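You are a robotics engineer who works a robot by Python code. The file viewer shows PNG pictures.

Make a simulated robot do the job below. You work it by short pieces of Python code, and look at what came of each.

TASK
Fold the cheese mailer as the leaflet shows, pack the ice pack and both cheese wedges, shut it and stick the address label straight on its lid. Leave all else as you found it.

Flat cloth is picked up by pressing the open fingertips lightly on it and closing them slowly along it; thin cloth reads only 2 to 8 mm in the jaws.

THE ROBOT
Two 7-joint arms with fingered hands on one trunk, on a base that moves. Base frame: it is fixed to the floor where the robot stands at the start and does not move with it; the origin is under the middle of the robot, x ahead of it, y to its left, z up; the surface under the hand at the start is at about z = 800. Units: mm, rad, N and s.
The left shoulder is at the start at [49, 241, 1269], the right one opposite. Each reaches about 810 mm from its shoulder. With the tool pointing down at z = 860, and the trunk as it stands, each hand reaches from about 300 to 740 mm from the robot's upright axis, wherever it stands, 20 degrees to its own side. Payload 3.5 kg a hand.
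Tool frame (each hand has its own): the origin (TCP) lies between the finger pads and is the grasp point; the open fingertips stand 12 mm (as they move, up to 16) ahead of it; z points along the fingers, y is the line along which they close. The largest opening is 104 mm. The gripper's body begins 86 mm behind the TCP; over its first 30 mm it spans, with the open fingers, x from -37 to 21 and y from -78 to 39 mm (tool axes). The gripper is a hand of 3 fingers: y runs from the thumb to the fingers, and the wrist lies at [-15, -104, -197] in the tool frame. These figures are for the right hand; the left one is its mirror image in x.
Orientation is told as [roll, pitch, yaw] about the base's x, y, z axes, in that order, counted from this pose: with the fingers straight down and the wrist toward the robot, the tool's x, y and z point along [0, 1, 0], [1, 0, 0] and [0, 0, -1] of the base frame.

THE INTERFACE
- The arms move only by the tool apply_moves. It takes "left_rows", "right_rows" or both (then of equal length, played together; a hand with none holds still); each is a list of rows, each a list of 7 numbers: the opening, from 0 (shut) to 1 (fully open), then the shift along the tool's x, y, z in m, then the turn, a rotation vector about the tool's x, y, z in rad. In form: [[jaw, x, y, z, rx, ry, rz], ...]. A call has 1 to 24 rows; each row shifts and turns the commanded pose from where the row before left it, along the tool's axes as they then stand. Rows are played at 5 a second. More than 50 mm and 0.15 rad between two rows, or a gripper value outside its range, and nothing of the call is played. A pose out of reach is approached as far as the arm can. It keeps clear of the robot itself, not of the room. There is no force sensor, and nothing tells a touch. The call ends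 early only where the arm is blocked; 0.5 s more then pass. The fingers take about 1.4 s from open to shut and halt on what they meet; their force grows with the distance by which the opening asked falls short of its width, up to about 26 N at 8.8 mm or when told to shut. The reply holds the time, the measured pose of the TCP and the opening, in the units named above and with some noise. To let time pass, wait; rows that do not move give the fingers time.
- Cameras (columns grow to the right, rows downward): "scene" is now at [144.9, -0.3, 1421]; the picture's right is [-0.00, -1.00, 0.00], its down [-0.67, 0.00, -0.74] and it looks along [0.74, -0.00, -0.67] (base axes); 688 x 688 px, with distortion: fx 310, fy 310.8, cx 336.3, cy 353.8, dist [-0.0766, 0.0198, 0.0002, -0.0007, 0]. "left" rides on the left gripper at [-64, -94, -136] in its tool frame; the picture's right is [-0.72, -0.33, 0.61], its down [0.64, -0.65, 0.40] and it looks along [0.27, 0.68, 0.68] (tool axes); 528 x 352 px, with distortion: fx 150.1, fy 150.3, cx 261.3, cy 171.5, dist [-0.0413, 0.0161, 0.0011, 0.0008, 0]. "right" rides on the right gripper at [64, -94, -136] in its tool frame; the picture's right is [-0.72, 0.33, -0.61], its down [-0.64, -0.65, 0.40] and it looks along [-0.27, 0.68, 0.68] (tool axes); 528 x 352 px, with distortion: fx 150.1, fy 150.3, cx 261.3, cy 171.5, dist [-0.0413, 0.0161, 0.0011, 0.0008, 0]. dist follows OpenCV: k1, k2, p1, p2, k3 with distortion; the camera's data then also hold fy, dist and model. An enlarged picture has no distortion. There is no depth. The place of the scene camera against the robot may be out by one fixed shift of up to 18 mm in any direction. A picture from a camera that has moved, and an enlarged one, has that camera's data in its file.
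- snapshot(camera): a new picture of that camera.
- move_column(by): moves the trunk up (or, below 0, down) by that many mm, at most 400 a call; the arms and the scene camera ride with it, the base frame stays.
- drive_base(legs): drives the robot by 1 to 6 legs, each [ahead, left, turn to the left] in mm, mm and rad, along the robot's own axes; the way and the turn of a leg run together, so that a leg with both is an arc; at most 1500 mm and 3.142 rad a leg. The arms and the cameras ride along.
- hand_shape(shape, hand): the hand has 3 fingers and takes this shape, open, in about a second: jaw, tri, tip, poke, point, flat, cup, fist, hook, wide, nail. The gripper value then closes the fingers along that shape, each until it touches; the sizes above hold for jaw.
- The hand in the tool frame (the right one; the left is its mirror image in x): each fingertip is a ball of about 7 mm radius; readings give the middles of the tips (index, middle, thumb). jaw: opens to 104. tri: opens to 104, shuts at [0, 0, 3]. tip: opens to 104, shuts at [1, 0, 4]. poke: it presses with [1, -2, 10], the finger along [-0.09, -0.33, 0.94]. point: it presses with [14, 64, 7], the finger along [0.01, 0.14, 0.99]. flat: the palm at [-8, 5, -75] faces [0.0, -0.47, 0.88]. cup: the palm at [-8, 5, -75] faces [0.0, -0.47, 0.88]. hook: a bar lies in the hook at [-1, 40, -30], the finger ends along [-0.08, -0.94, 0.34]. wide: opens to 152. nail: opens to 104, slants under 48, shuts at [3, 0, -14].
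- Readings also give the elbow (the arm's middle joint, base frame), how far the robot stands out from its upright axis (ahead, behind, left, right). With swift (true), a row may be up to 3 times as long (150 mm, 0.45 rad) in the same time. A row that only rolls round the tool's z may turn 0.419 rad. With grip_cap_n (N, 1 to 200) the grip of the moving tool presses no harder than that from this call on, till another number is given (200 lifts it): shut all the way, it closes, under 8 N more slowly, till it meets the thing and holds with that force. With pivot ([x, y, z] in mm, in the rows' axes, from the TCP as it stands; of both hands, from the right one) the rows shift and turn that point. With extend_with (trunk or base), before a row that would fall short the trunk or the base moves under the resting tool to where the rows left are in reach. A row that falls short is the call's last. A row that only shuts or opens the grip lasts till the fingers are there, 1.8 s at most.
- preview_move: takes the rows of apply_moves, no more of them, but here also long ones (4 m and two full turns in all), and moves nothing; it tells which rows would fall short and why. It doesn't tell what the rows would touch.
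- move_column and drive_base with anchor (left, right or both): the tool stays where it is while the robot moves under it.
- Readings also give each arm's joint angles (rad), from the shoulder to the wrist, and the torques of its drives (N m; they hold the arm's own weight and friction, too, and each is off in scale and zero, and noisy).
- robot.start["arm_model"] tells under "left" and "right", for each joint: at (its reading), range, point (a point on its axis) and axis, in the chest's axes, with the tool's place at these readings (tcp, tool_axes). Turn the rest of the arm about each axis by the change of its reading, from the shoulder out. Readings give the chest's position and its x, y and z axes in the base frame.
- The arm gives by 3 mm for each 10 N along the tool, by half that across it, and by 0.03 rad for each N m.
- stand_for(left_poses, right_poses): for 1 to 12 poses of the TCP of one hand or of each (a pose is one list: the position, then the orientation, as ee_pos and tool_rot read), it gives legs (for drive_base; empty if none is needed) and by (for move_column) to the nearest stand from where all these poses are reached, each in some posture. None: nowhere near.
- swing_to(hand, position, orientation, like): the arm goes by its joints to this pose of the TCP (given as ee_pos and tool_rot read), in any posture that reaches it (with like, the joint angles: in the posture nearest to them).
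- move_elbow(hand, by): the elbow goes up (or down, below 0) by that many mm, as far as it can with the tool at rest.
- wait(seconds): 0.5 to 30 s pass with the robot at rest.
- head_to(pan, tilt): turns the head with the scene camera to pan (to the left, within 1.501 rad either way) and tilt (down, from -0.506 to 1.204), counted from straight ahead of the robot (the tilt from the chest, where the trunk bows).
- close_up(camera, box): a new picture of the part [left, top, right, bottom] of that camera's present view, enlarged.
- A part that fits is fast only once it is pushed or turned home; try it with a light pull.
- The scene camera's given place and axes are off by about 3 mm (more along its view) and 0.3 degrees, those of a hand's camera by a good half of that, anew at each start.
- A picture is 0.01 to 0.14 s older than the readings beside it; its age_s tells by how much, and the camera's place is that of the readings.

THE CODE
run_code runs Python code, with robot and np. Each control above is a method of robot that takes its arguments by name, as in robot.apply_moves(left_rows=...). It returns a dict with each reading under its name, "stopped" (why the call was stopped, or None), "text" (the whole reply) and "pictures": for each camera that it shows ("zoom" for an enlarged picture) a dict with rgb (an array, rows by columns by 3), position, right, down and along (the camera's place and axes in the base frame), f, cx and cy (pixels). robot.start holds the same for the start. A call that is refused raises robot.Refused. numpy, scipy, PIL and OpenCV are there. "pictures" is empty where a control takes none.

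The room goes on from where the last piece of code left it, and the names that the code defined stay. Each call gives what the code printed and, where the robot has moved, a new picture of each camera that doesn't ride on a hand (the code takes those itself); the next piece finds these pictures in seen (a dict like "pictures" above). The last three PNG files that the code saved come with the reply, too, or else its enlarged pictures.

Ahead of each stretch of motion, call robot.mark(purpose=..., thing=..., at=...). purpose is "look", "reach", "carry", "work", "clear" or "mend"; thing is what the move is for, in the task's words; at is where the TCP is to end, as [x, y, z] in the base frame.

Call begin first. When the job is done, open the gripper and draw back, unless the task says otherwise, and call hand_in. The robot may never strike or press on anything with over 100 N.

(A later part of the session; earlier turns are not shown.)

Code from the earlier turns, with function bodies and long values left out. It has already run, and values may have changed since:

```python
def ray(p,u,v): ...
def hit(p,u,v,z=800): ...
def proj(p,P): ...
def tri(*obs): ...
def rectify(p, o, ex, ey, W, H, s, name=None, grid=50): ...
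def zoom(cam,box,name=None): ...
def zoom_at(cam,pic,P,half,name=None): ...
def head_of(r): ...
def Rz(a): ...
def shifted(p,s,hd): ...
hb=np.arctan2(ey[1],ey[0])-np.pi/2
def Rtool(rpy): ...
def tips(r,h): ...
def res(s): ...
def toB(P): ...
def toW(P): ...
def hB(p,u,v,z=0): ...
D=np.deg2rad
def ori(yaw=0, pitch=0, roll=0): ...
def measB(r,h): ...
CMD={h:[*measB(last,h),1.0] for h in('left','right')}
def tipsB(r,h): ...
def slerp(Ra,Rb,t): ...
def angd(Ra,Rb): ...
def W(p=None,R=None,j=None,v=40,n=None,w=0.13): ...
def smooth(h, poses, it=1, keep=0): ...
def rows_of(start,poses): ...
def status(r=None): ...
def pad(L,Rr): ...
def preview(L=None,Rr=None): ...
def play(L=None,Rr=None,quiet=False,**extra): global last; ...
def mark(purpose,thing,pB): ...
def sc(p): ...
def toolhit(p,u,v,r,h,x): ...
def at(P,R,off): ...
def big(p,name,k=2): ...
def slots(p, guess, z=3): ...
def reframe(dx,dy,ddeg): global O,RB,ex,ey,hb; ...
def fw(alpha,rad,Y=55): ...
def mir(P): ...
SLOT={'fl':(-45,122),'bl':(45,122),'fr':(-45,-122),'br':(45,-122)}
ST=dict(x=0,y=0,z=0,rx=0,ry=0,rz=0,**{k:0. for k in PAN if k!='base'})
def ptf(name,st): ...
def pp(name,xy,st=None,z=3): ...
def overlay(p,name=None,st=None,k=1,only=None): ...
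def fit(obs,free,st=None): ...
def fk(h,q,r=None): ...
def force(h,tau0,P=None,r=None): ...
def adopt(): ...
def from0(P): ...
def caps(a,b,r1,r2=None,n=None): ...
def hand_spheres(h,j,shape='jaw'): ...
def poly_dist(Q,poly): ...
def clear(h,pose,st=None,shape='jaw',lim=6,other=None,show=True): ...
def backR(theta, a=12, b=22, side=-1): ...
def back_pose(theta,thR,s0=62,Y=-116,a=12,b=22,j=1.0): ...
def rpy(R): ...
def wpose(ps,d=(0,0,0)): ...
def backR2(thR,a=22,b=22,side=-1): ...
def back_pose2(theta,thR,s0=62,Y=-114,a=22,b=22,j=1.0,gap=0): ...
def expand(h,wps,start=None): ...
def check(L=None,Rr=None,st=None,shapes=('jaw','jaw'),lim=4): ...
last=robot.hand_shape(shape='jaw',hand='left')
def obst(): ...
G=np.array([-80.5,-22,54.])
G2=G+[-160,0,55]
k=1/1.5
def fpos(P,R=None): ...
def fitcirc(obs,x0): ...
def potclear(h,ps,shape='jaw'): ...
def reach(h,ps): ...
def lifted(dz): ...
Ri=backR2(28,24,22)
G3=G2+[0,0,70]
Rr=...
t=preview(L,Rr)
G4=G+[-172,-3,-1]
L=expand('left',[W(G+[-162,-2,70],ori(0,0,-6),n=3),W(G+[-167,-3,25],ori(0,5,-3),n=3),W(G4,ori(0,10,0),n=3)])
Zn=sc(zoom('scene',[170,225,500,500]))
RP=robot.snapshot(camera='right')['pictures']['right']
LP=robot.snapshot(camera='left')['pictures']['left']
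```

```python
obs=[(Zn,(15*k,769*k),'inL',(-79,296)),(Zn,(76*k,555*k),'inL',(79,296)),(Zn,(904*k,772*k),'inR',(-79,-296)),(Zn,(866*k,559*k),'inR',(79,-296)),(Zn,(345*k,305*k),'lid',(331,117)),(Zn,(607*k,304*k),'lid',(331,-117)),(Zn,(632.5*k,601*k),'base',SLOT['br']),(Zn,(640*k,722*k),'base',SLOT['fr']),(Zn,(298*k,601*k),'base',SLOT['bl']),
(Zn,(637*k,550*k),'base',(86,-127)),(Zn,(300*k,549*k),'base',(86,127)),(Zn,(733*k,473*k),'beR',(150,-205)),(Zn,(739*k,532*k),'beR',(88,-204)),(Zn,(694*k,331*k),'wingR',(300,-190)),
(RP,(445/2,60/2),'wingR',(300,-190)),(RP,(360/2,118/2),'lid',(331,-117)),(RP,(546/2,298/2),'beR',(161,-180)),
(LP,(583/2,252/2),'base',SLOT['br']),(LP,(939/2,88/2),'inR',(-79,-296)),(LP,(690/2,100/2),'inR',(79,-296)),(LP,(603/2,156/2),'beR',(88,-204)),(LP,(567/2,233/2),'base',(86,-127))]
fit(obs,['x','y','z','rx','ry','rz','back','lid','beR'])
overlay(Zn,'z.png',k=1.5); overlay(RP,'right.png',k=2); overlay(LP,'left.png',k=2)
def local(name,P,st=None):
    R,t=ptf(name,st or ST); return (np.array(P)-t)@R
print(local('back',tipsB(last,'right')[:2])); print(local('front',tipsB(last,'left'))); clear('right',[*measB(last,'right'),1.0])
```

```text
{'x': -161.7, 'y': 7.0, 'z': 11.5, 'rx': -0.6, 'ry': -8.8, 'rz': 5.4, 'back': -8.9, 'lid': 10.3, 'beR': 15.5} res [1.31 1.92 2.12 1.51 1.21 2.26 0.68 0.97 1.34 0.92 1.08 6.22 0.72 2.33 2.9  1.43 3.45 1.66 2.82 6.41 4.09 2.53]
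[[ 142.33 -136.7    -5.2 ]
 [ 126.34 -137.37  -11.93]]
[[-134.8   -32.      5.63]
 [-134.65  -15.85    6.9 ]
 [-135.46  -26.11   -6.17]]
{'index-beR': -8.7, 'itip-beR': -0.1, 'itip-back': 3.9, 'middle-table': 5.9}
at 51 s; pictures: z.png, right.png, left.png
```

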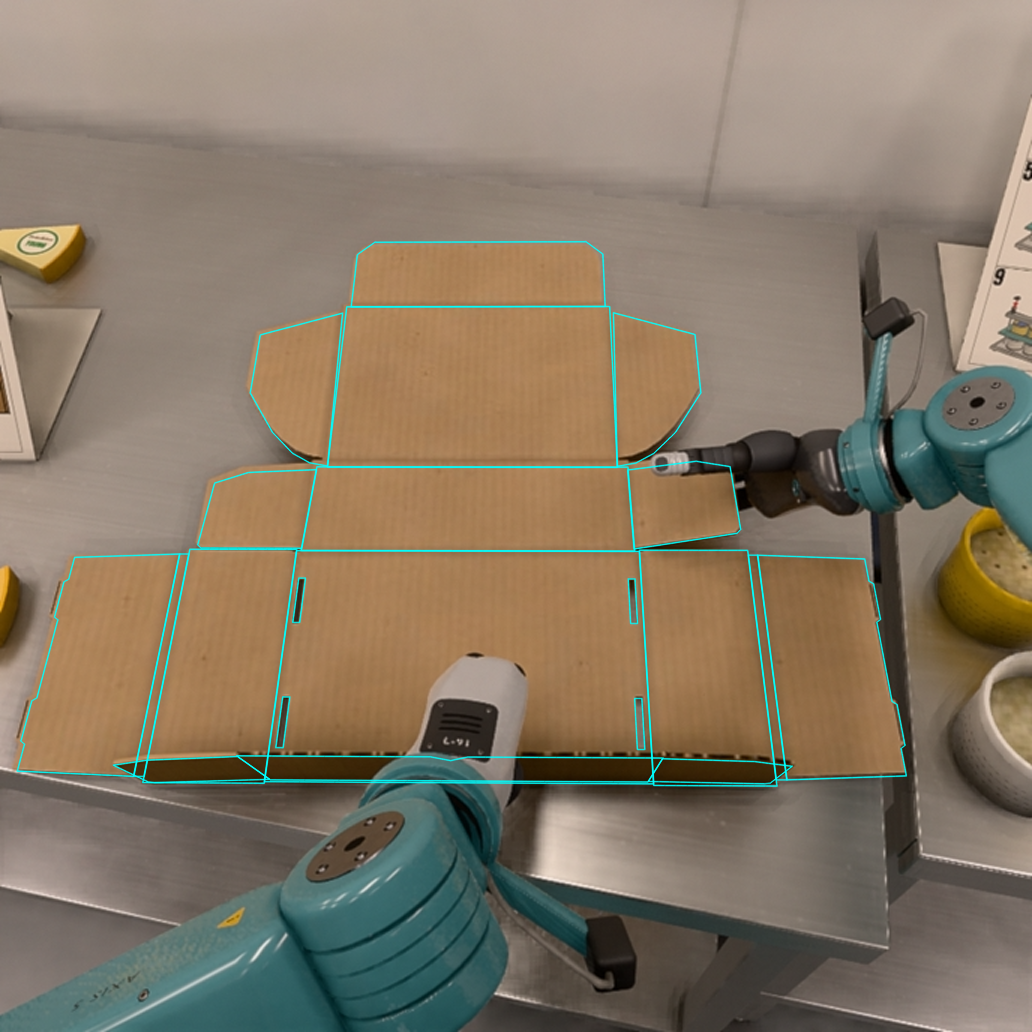

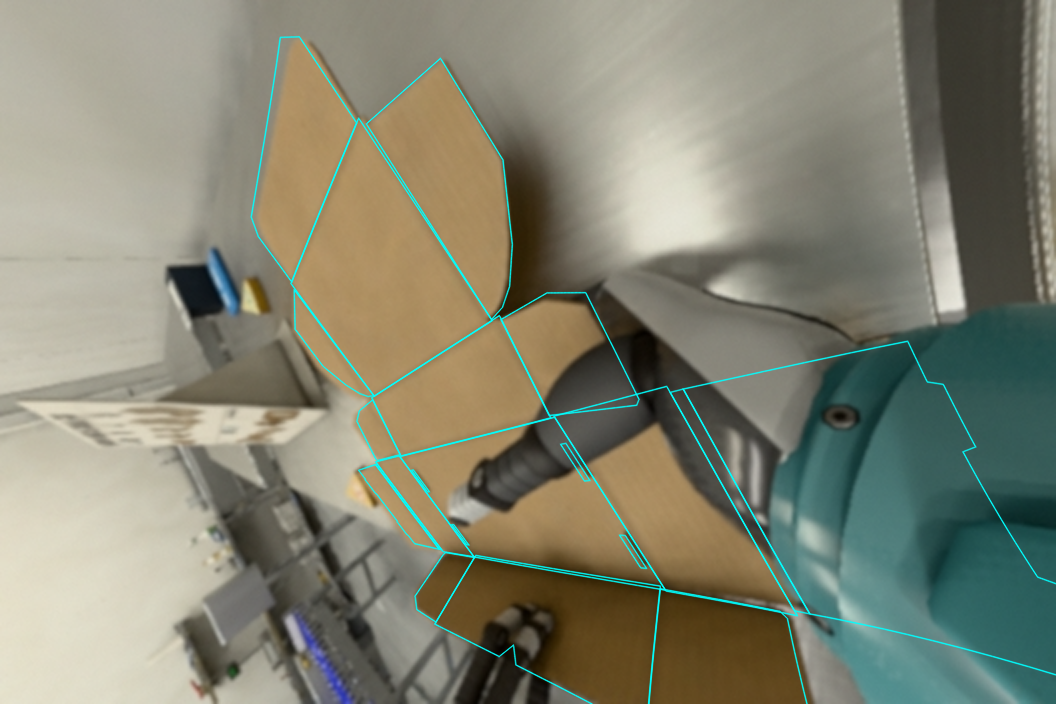

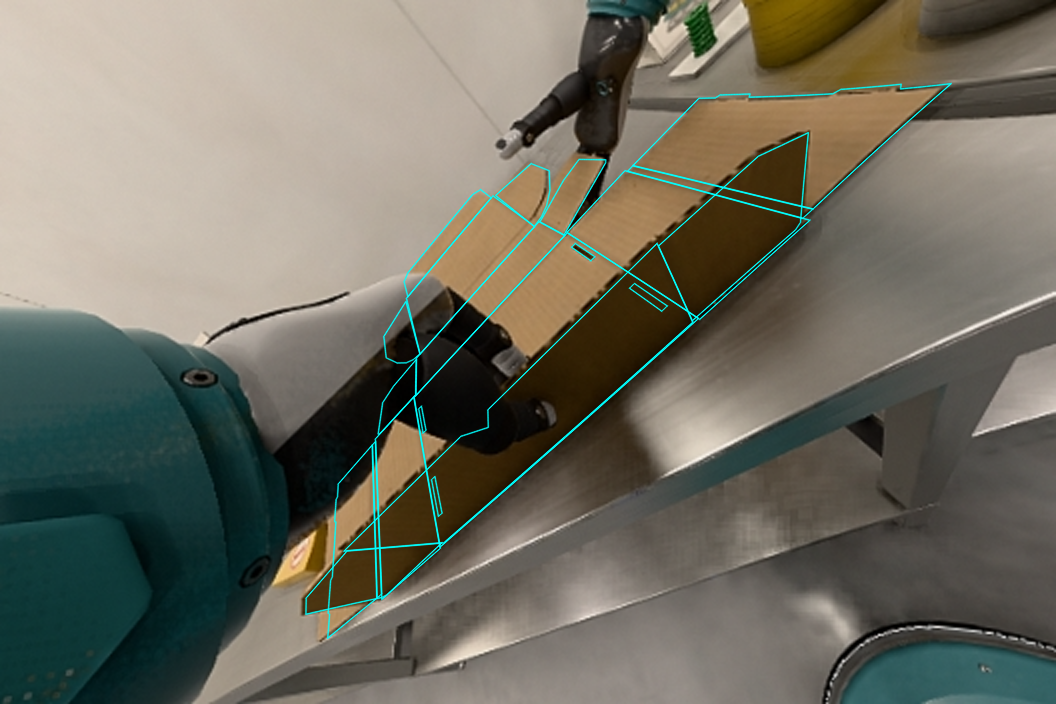

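```python
Rj=Rz(D(3))@backR2(32,15,21)
tgt=np.array([-12,-96,38.])
ps=[fpos(tgt,Rj),Rj,1.0]; print(reach('right',ps),potclear('right',ps))
s3=dict(ST,ry=-11,back=0,lid=0,beR=12,z=16); print(local('back',tgt,s3)); clear('right',ps,s3)
Rr=expand('right',[W(n=1),W(fpos([-15,-104,27],slerp(Ri,Rj,.6)),slerp(Ri,Rj,.6),n=3),W(*ps,n=2)])
L=expand('left',[W(G4+[0,0,-3],n=1)])
t=preview(L,Rr)
if 'every row' in t:
    mark('reach','mailer back wall',ps[0])
    play(L,Rr,grip_cap_n=24); print(tipsB(last,'right'),toB(last['right_elbow']))
    ST.update(s3)
    Zn=sc(zoom('scene',[170,225,500,500])); overlay(Zn,'z.png',k=1.5)
    RP=robot.snapshot(camera='right')['pictures']['right']; overlay(RP,'right.png',k=2)
    LP=robot.snapshot(camera='left')['pictures']['left']; _=overlay(LP,'left.png',k=2)
```

```text
577 50.3
[ 141.08 -116.51   -6.2 ]
{'index-beR': -8.9, 'palm-beR': -7.6, 'index-back': -4.9, 'itip-back': -3.7, 'middle-beR': 0.2, 'mtip-back': 2.1, 'middle-back': 2.6, 'itip-beR': 3.5, 'mtip-beR': 5.6}
6 rows: every row is in reach
left fingertips at the last pose, as now bent (base frame): [[723.0, -912.0, 847.0], [715.0, -897.0, 846.0], [710.0, -913.0, 844.0]]
right fingertips at the last pose, as now bent (base frame): [[970.0, -860.0, 841.0], [957.0, -868.0, 833.0], [923.0, -907.0, 940.0]]
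left tcp [-250.19  -25.62   51.3 ] err [ 2.31 -0.62  1.3 ] rot err deg [ 0.   -0.03  0.1 ] gap 0.0 q [ 0.28  0.3  -1.1   2.02 -0.39 -1.41  1.04]
right tcp [ -38.13 -110.15   88.9 ] err [-0.42 -1.12 -0.78] rot err deg [ 0.16 -0.09 -0.12] gap 103.6 q [ 0.88  0.18 -0.44  0.47  1.62 -1.2   0.74]
[[  -4.24  -95.88   42.01]
 [ -19.72  -99.07   32.79]
 [ -67.15 -117.86  139.38]] [-307.42 -340.54  279.2 ]
at 52 s; pictures: scene, z.png, right.png, left.png
```

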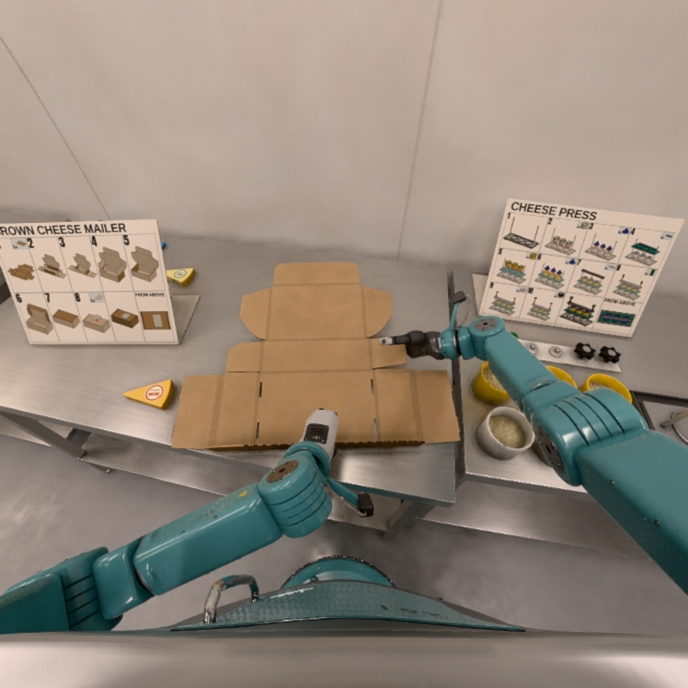

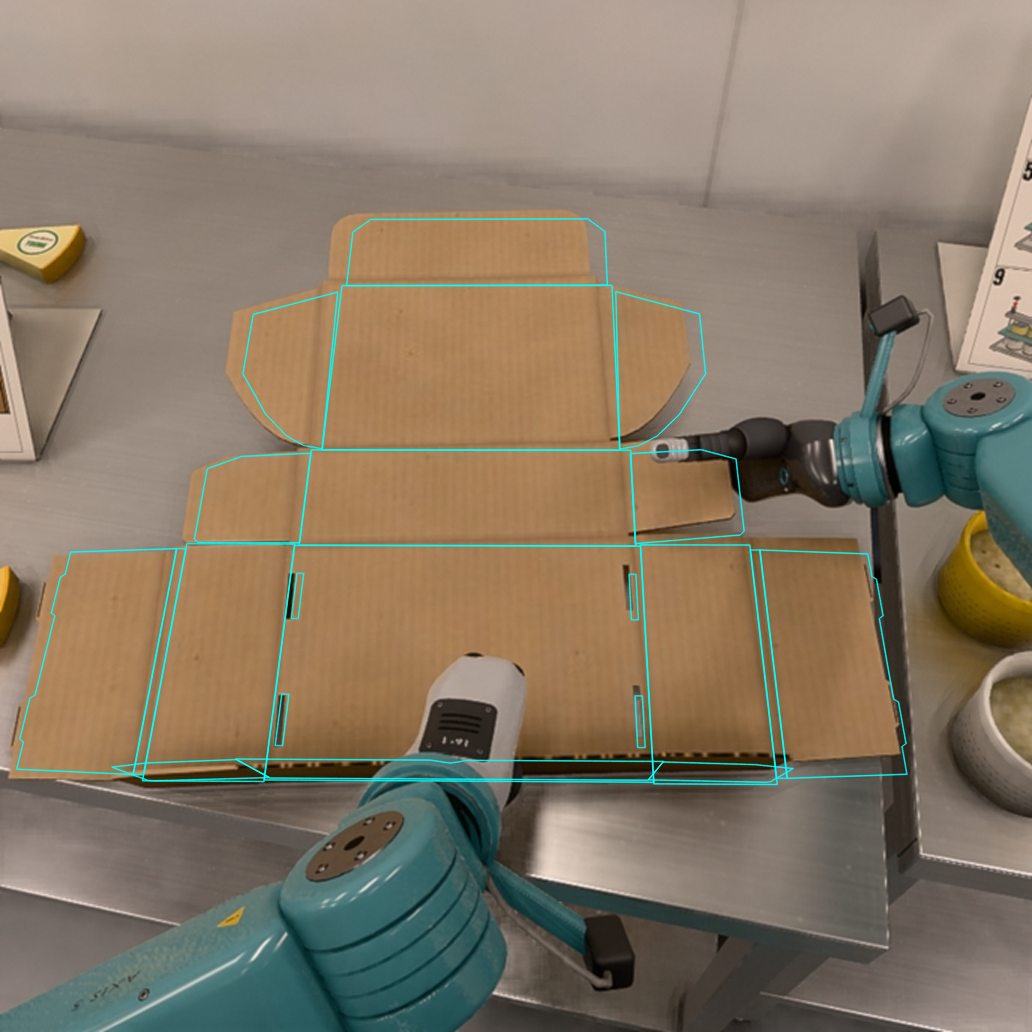

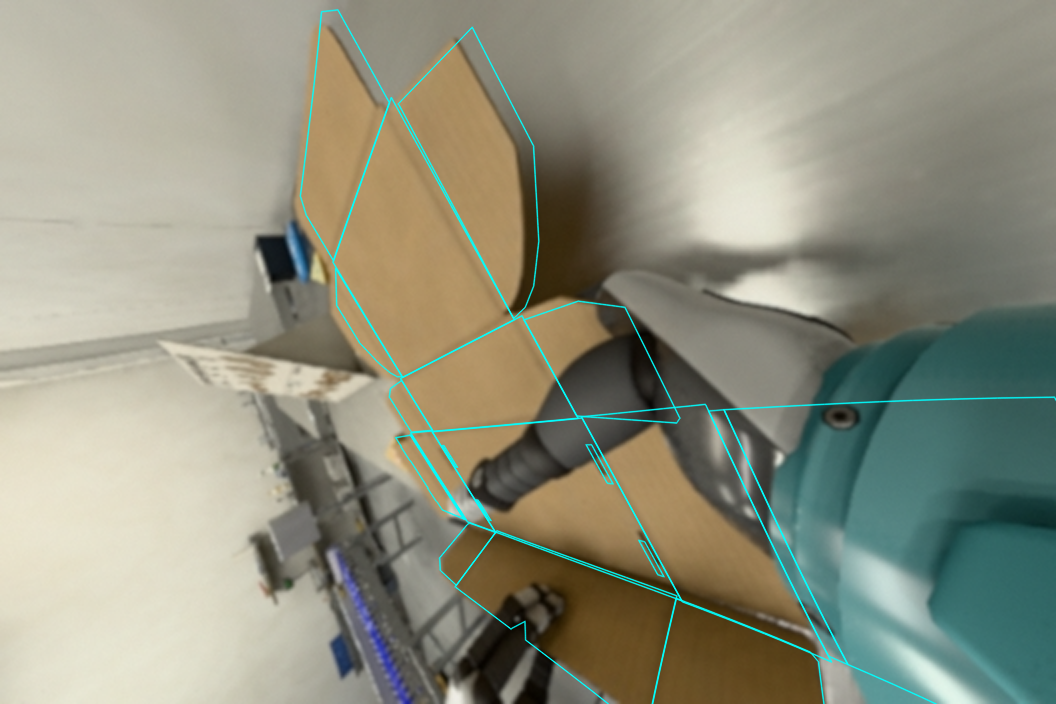

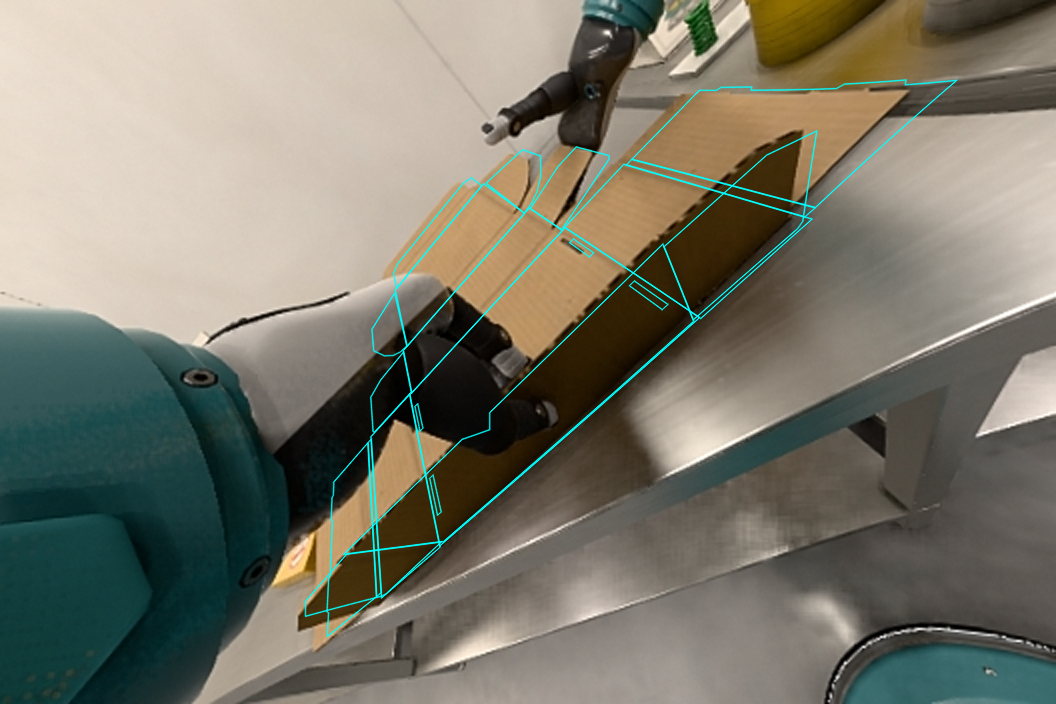

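```python
obs=[(Zn,(9*k,777*k),'inL',(-79,296)),(Zn,(55*k,556*k),'inL',(79,296)),(Zn,(900*k,754*k),'inR',(-79,-296)),(Zn,(859*k,540*k),'inR',(79,-296)),(Zn,(324*k,283*k),'lid',(331,117)),(Zn,(596*k,277*k),'lid',(331,-117)),(Zn,(626.5*k,587*k),'base',SLOT['br']),(Zn,(637*k,712*k),'base',SLOT['fr']),(Zn,(290*k,596*k),'base',SLOT['bl']),
(Zn,(630*k,534*k),'base',(86,-127)),(Zn,(293*k,542*k),'base',(86,127)),(Zn,(735*k,517*k),'beR',(88,-204)),(Zn,(684*k,303*k),'wingR',(300,-190)),
(RP,(455/2,38/2),'wingR',(300,-190)),(RP,(380/2,104/2),'lid',(331,-117)),(RP,(562/2,296/2),'beR',(161,-180)),
(LP,(572/2,246/2),'base',SLOT['br']),(LP,(908/2,91/2),'inR',(-79,-296)),(LP,(682/2,96/2),'inR',(79,-296)),(LP,(591/2,152/2),'beR',(88,-204)),(LP,(558/2,226/2),'base',(86,-127))]
fit(obs,['x','y','z','rx','ry','rz','back','lid','beR'])
overlay(Zn,'z.png',k=1.5); overlay(RP,'right.png',k=2)
print(local('back',tipsB(last,'right')[:2])); print(local('front',tipsB(last,'left'))); clear('right',[*measB(last,'right'),1.0]); print(pp('base',[(-85,129),(-85,-129),(85,129),(85,-129)],z=0))
```

```text
{'x': -159.9, 'y': 9.0, 'z': 19.0, 'rx': 0.0, 'ry': -11.8, 'rz': 7.3, 'back': -4.3, 'lid': 5.1, 'beR': 18.0} res [0.77 1.06 1.43 1.37 1.02 0.99 1.1  1.09 1.25 0.81 3.33 1.95 2.44 1.59 1.15 4.27 1.25 2.93 1.85 2.5  3.64]
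[[ 143.18 -123.83   -1.8 ]
 [ 126.36 -125.03   -8.91]]
[[-132.12  -28.77    5.4 ]
 [-131.05  -16.29    5.26]
 [-131.81  -22.8    -5.5 ]]
{'itip-back': -4.9, 'index-beR': -4.1, 'itip-beR': -3.8, 'index-back': -2.9, 'palm-beR': -1.8, 'mtip-back': 1.8, 'mtip-beR': 2.0, 'middle-beR': 3.1, 'middle-back': 3.4}
[[-258.88  126.34    1.78]
 [-225.99 -129.56    1.58]
 [ -93.81  147.53   36.47]
 [ -60.93 -108.37   36.28]]
at 52 s; pictures: z.png, right.png
```

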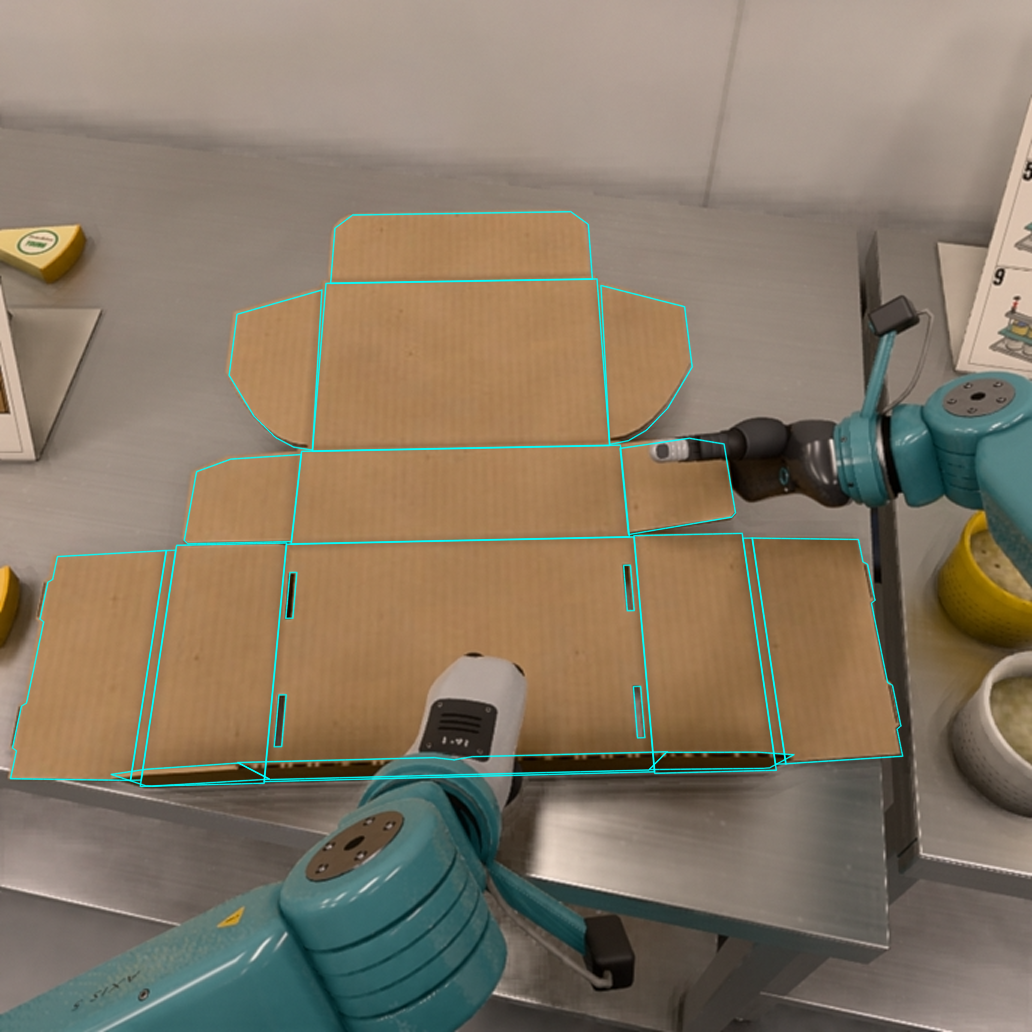

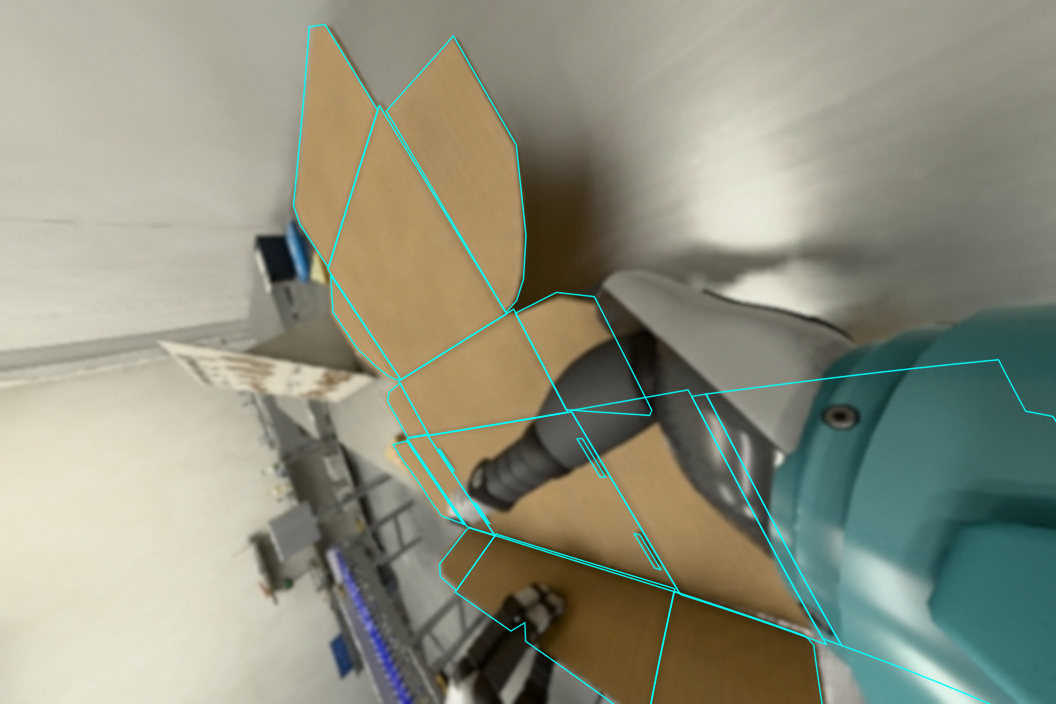

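```python
tilt=dict(z=ST['z'],ry=ST['ry']); ST['x']+=1.8; adopt(); ST.update(tilt,x=-1.8,front=95,lid=0,back=0)
print('robot',toB([*last['robot x, y, heading'][:2],800]),hb); obst()
pL=CMD['left'][0].copy(); print(pL)
RH=ori(-40,-1.5); HP=np.array([-34,-56,0.])
L=expand('left',[W(pL+[0,0,3],j=0.3,n=2),W(pL+[-5,0,30],j=0.4,n=1),W([-88,-30,106],ori(-12,4),0.5,n=2),W(HP+[-8,4,106],ori(-33,0),0.7,n=3),W(HP+[0,0,75],RH,0.72,n=2),W(HP+[0,0,40],n=2)])
L=smooth('left',L,keep=1)
check(L,None,lim=3)
mark('reach','mailer base',HP+[0,0,40])
play(L)
Zn=sc(zoom('scene',[170,225,500,500])); overlay(Zn,'z.png',k=1.5)
RP=robot.snapshot(camera='right')['pictures']['right']; _=overlay(RP,'right.png',k=2)
print(tipsB(last,'right'))
```

```text
robot [-465.45  -38.67    0.  ] 0.5898504998500683
leaftop [345. 354. 267.]; leafbot [209. 354.   0.]; wedge1 [ 39. 331.  30.]; potY [  37. -393.   30.]; potW [ -82. -373.   30.]; tcorner [-194. -257.    0.]; tedge [-60. 362.   0.]; tright [ 522. -420.    0.]; press [ 423. -477.  268.]; 
[-97.96 -21.69  50.  ]
12 rows {'r:palm-beR': (-1.2, 0), 'r:itip-back': (-1.1, 0), 'l:itip-front': (-0.8, 0), 'r:index-beR': (-0.8, 0), 'r:index-back': (-0.7, 0), 'r:itip-beR': (-0.0, 0), 'l:index-front': (0.9, 0), 'l:mtip-front': (1.3, 0), 'l:hands': (68.2, 9)}
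left tcp [-32.54 -56.    39.5 ] err [ 1.46 -0.   -0.5 ] rot err deg [ 0.17 -0.16 -0.16] gap 76.9 q [ 0.59  0.27 -1.02  1.7   0.35 -1.16  0.39]
right tcp [ 103.94 -133.27   88.6 ] err [-0.45 -0.89 -1.08] rot err deg [ 0.13 -0.05 -0.12] gap 103.6 q [ 0.88  0.18 -0.44  0.48  1.62 -1.2   0.74]
[[ 140.07 -123.95   39.72]
 [ 123.55 -124.64   32.47]
 [  74.22 -137.21  139.11]]
at 55 s; pictures: scene, z.png, right.png
```

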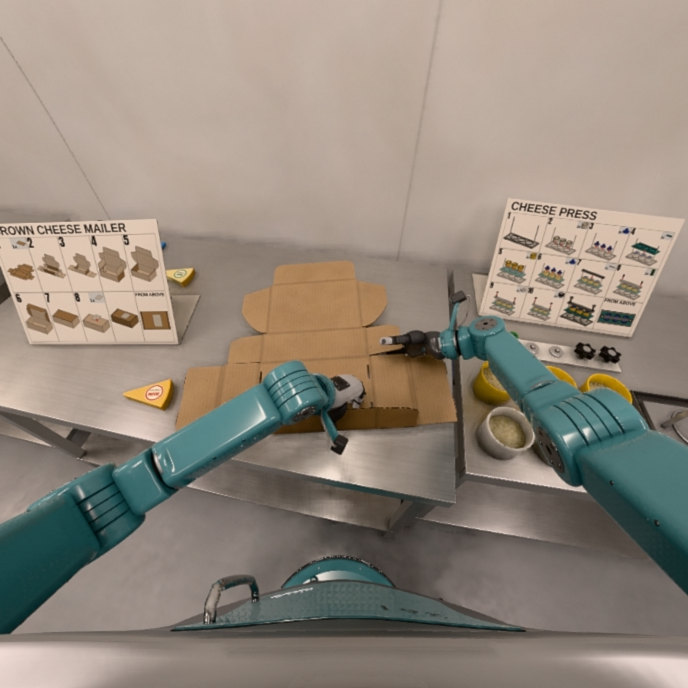

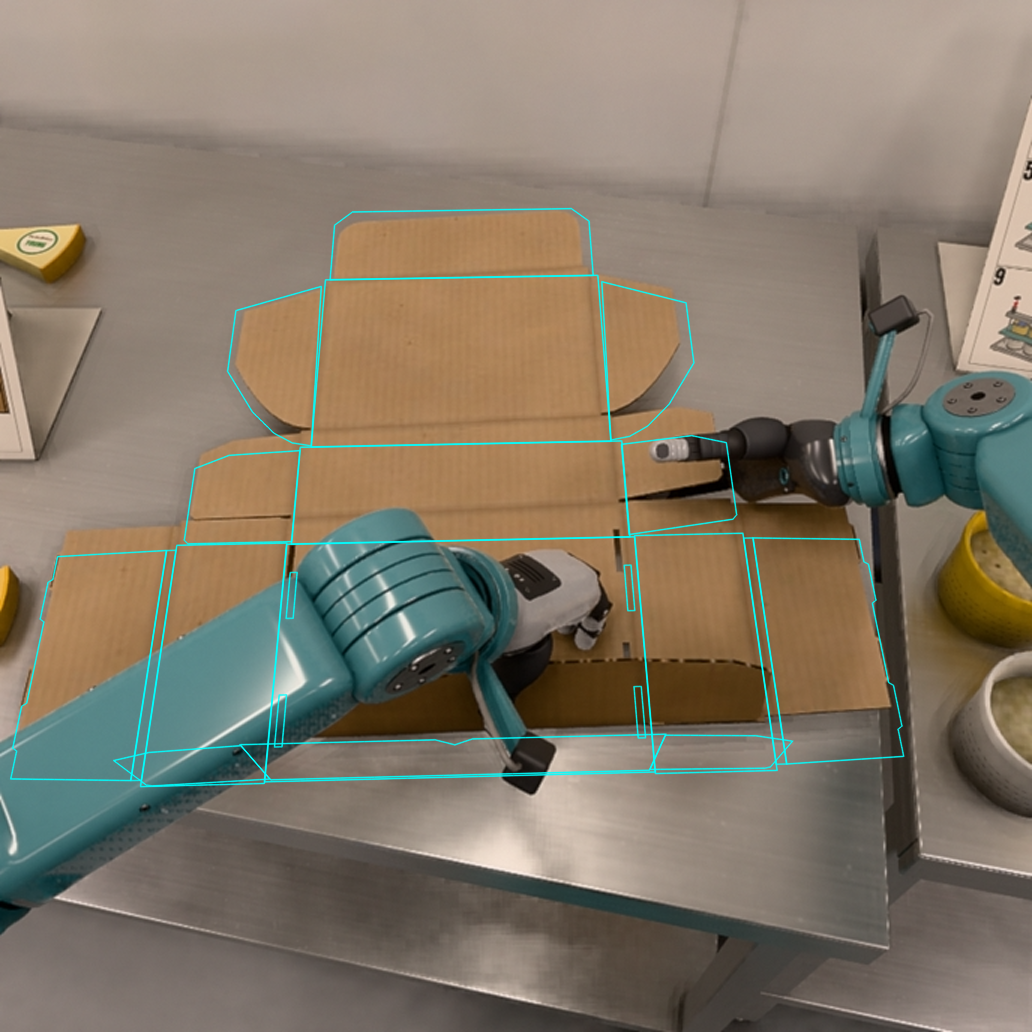

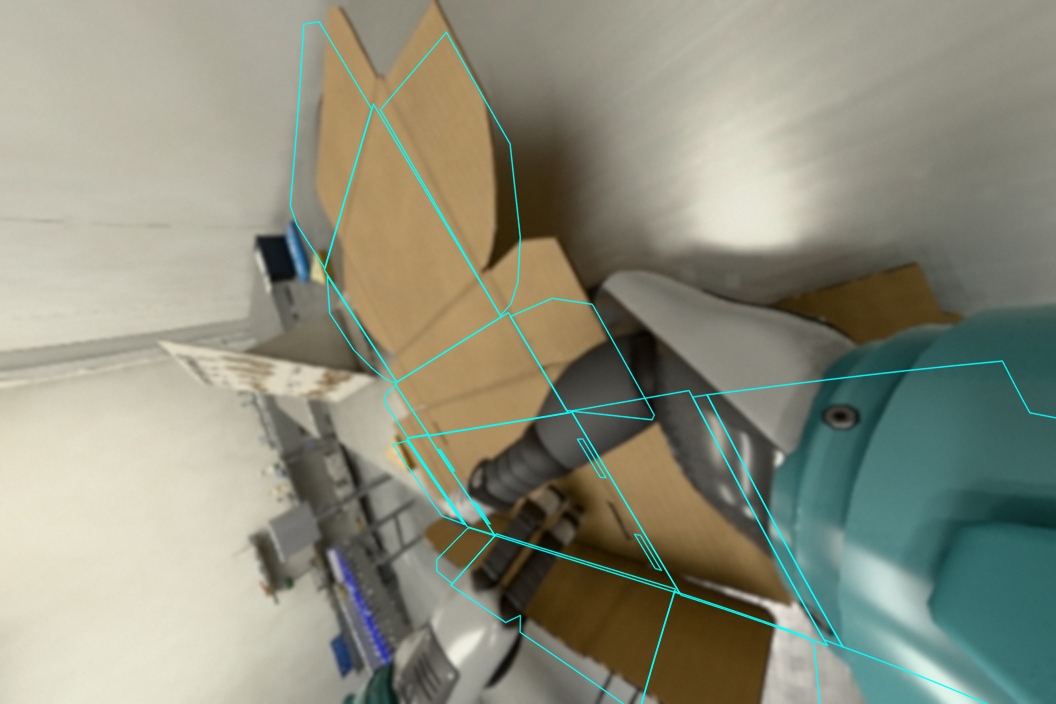

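```python
LP=robot.snapshot(camera='left')['pictures']['left']
obs=[(Zn,(66*k,531*k),'inL',(79,296)),(Zn,(890*k,707*k),'inR',(-79,-296)),(Zn,(845*k,506*k),'inR',(79,-296)),(Zn,(326*k,282*k),'lid',(331,117)),(Zn,(588*k,274*k),'lid',(331,-117)),(Zn,(618*k,550*k),'base',SLOT['br']),
(Zn,(620*k,500*k),'base',(86,-127)),(Zn,(294*k,517*k),'base',(86,127)),(Zn,(723*k,478*k),'beR',(88,-204)),
(RP,(382/2,76/2),'lid',(331,-117)),(RP,(556/2,237/2),'beR',(150,-205)),(RP,(482/2,272/2),'back',(167,-123)),(RP,(917/2,263/2),'inR',(79,-296)),(RP,(619/2,521/2),'base',SLOT['fr'])]
fit(obs,['x','y','z','rx','ry','rz','back','lid','beR','sideR'])
overlay(Zn,'z.png',k=1.5); overlay(RP,'right.png',k=2); overlay(LP,'left.png',k=2)
print(local('back',tipsB(last,'right')[:2])); print(local('front',tipsB(last,'left'))); clear('right',[*measB(last,'right'),1.0]); clear('left',[*measB(last,'left'),.72]); print(pp('base',[(-85,129),(-85,-129),(85,129),(85,-129)],z=0))
```

```text
{'x': 28.2, 'y': 3.4, 'z': 22.4, 'rx': -1.9, 'ry': -8.0, 'rz': 0.5, 'back': 2.2, 'lid': -6.4, 'beR': 15.7, 'sideR': -3.4} res [1.81 0.66 2.89 1.51 3.96 1.99 1.27 3.66 1.58 2.59 1.79 1.94 0.49 2.69]
[[ 111.93 -128.23   -3.53]
 [  94.39 -128.62   -7.76]]
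[[-101.56  -90.63   53.53]
 [-101.    -78.89   66.11]
 [-108.97  -29.68   -8.42]]
{'itip-beR': -4.9, 'itip-back': -4.4, 'index-beR': -3.3, 'palm-topR': -1.4, 'palm-inR': -1.4, 'palm-sideR': 0.5, 'index-back': 0.8, 'mtip-beR': 0.9, 'mtip-back': 1.0, 'middle-sideR': 1.2, 'palm-beR': 1.7, 'middle-beR': 3.2, 'middle-back': 4.7, 'mtip-sideR': 4.7, 'middle-topR': 5.2, 'mtip-base': 5.4}
{'thumb-front': -9.8, 'ttip-front': 0.5, 'mtip-base': 2.0, 'itip-base': 3.6}
[[ -56.41  131.61    6.44]
 [ -55.46 -126.26   14.83]
 [ 111.93  133.     30.05]
 [ 112.89 -124.86   38.44]]
at 55 s; pictures: z.png, right.png, left.png
```

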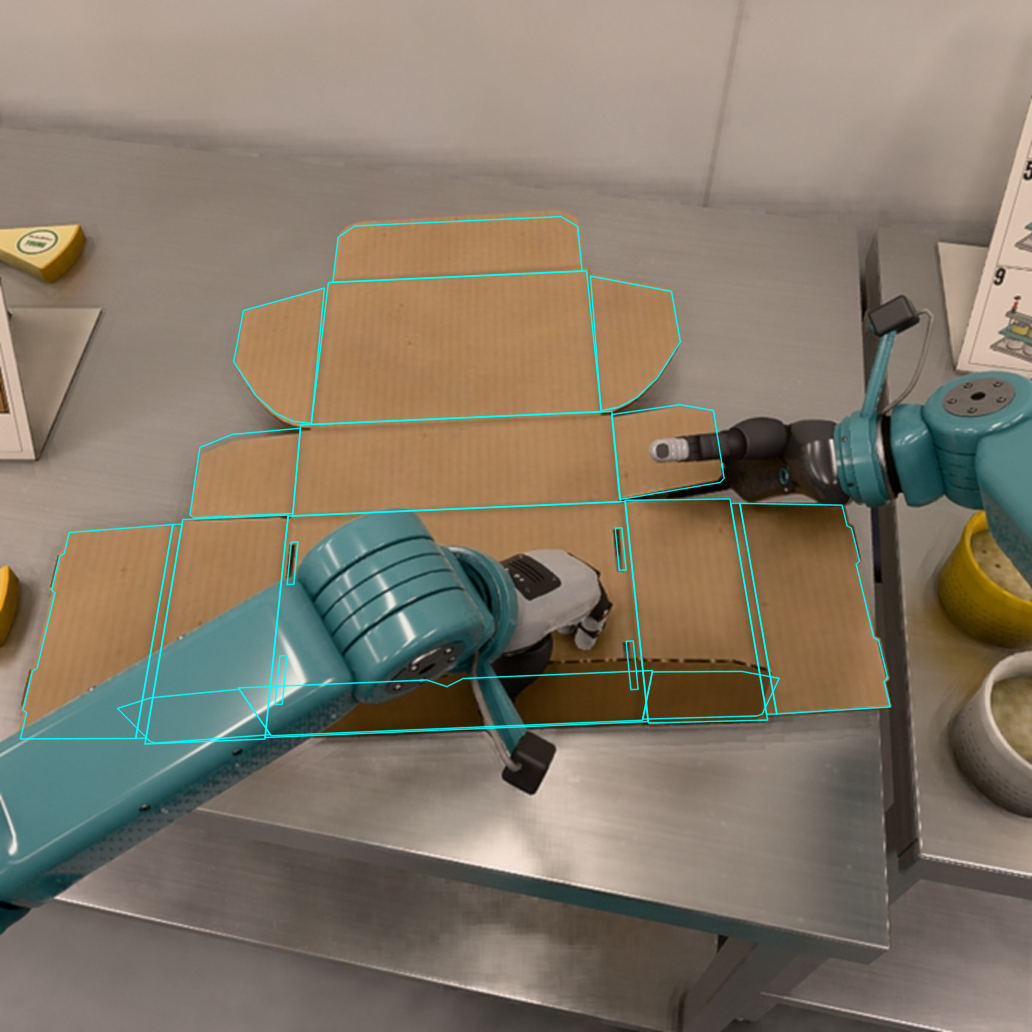

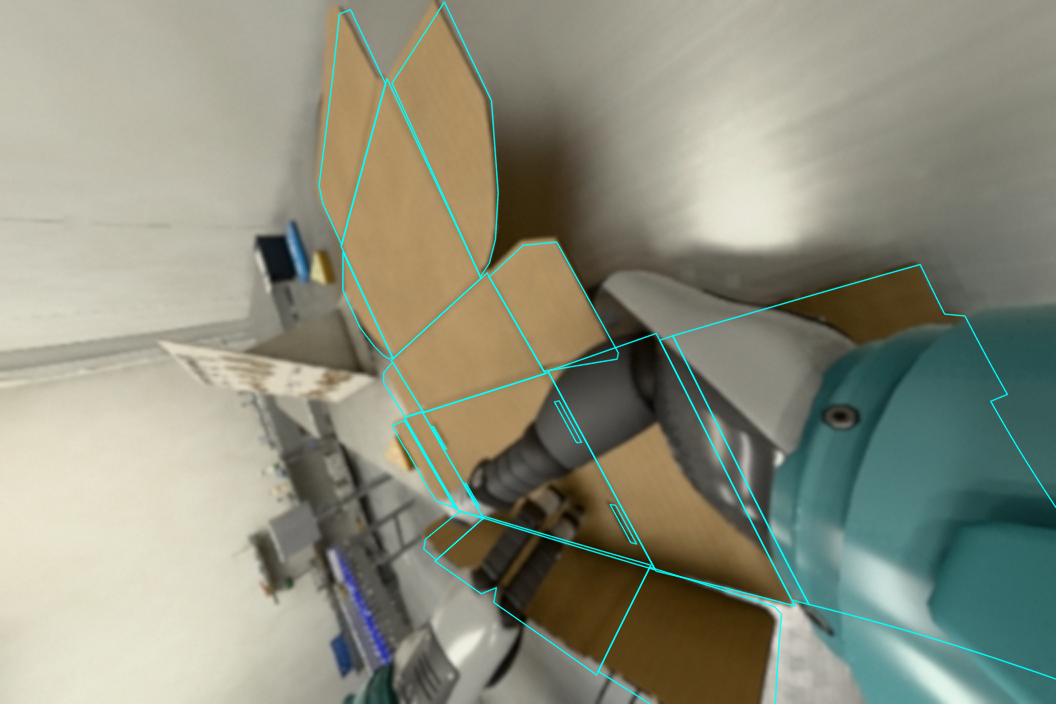

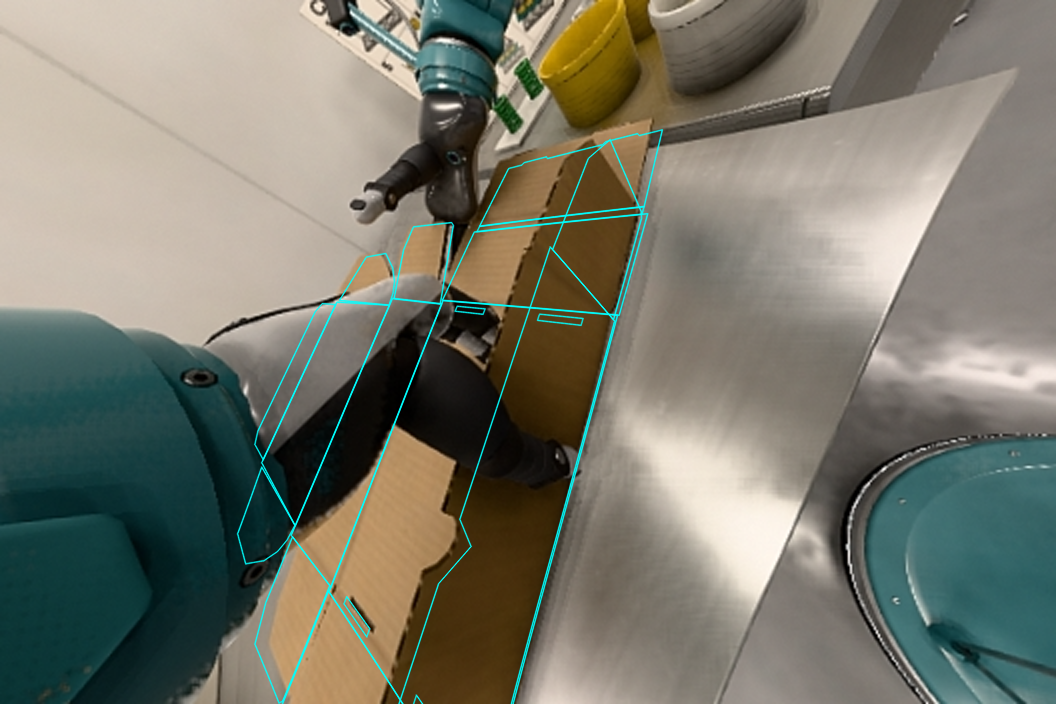

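```python
mark('mend','mailer front wall',[-91,-73,33])
L=expand('left',[W([-52,-62,46],ori(-14,2),0.5,n=4),W([-55,-66,46],ori(-3,4),0.15,n=3),W(j=0,n=1)])
play(L,grip_cap_n=20); print(tipsB(last,'left'))
L=expand('left',[W([-66,-68,40],n=1),W([-92,-73,34],ori(-5,6),n=4)])
play(L); print(tipsB(last,'left'))
ST.update(x=-9,y=-2,z=18,rx=0,ry=-11.5,rz=-1,back=0,lid=0,sideR=0)
Zn=sc(zoom('scene',[170,225,500,500])); overlay(Zn,'z.png',k=1.5)
RP=robot.snapshot(camera='right')['pictures']['right']; overlay(RP,'right.png',k=2)
LP=robot.snapshot(camera='left')['pictures']['left']; _=overlay(LP,'left.png',k=2)
```

```text
left tcp [-53.8 -66.2  44.7] err [ 1.2 -0.2 -1.3] rot err deg [-0.1   0.22  0.08] gap 13.8 q [ 0.38  0.07 -1.    1.75 -0.3  -1.46  0.99]
right tcp [ 105.58 -133.89   89.7 ] err [ 1.19 -1.51  0.02] rot err deg [ 0.02 -0.25 -0.11] gap 100.3 q [ 0.88  0.18 -0.44  0.46  1.62 -1.2   0.74]
[[-47.54 -72.33  43.94]
 [-45.19 -56.32  45.01]
 [-60.69 -65.64  46.05]]
left tcp [-89.46 -73.62  32.6 ] err [ 2.54 -0.62 -1.4 ] rot err deg [-0.06 -0.01  0.13] gap 5.4 q [ 0.3   0.1  -1.08  1.81 -0.41 -1.43  1.03]
right tcp [ 105.02 -132.56   88.  ] err [ 0.63 -0.17 -1.68] rot err deg [ 0.18 -0.1  -0.17] gap 101.7 q [ 0.88  0.18 -0.44  0.47  1.62 -1.2   0.74]
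[[-84.24 -75.77  31.16]
 [-83.44 -62.79  31.21]
 [-95.79 -71.78  31.01]]
at 60 s; pictures: scene, z.png, right.png, left.png
```

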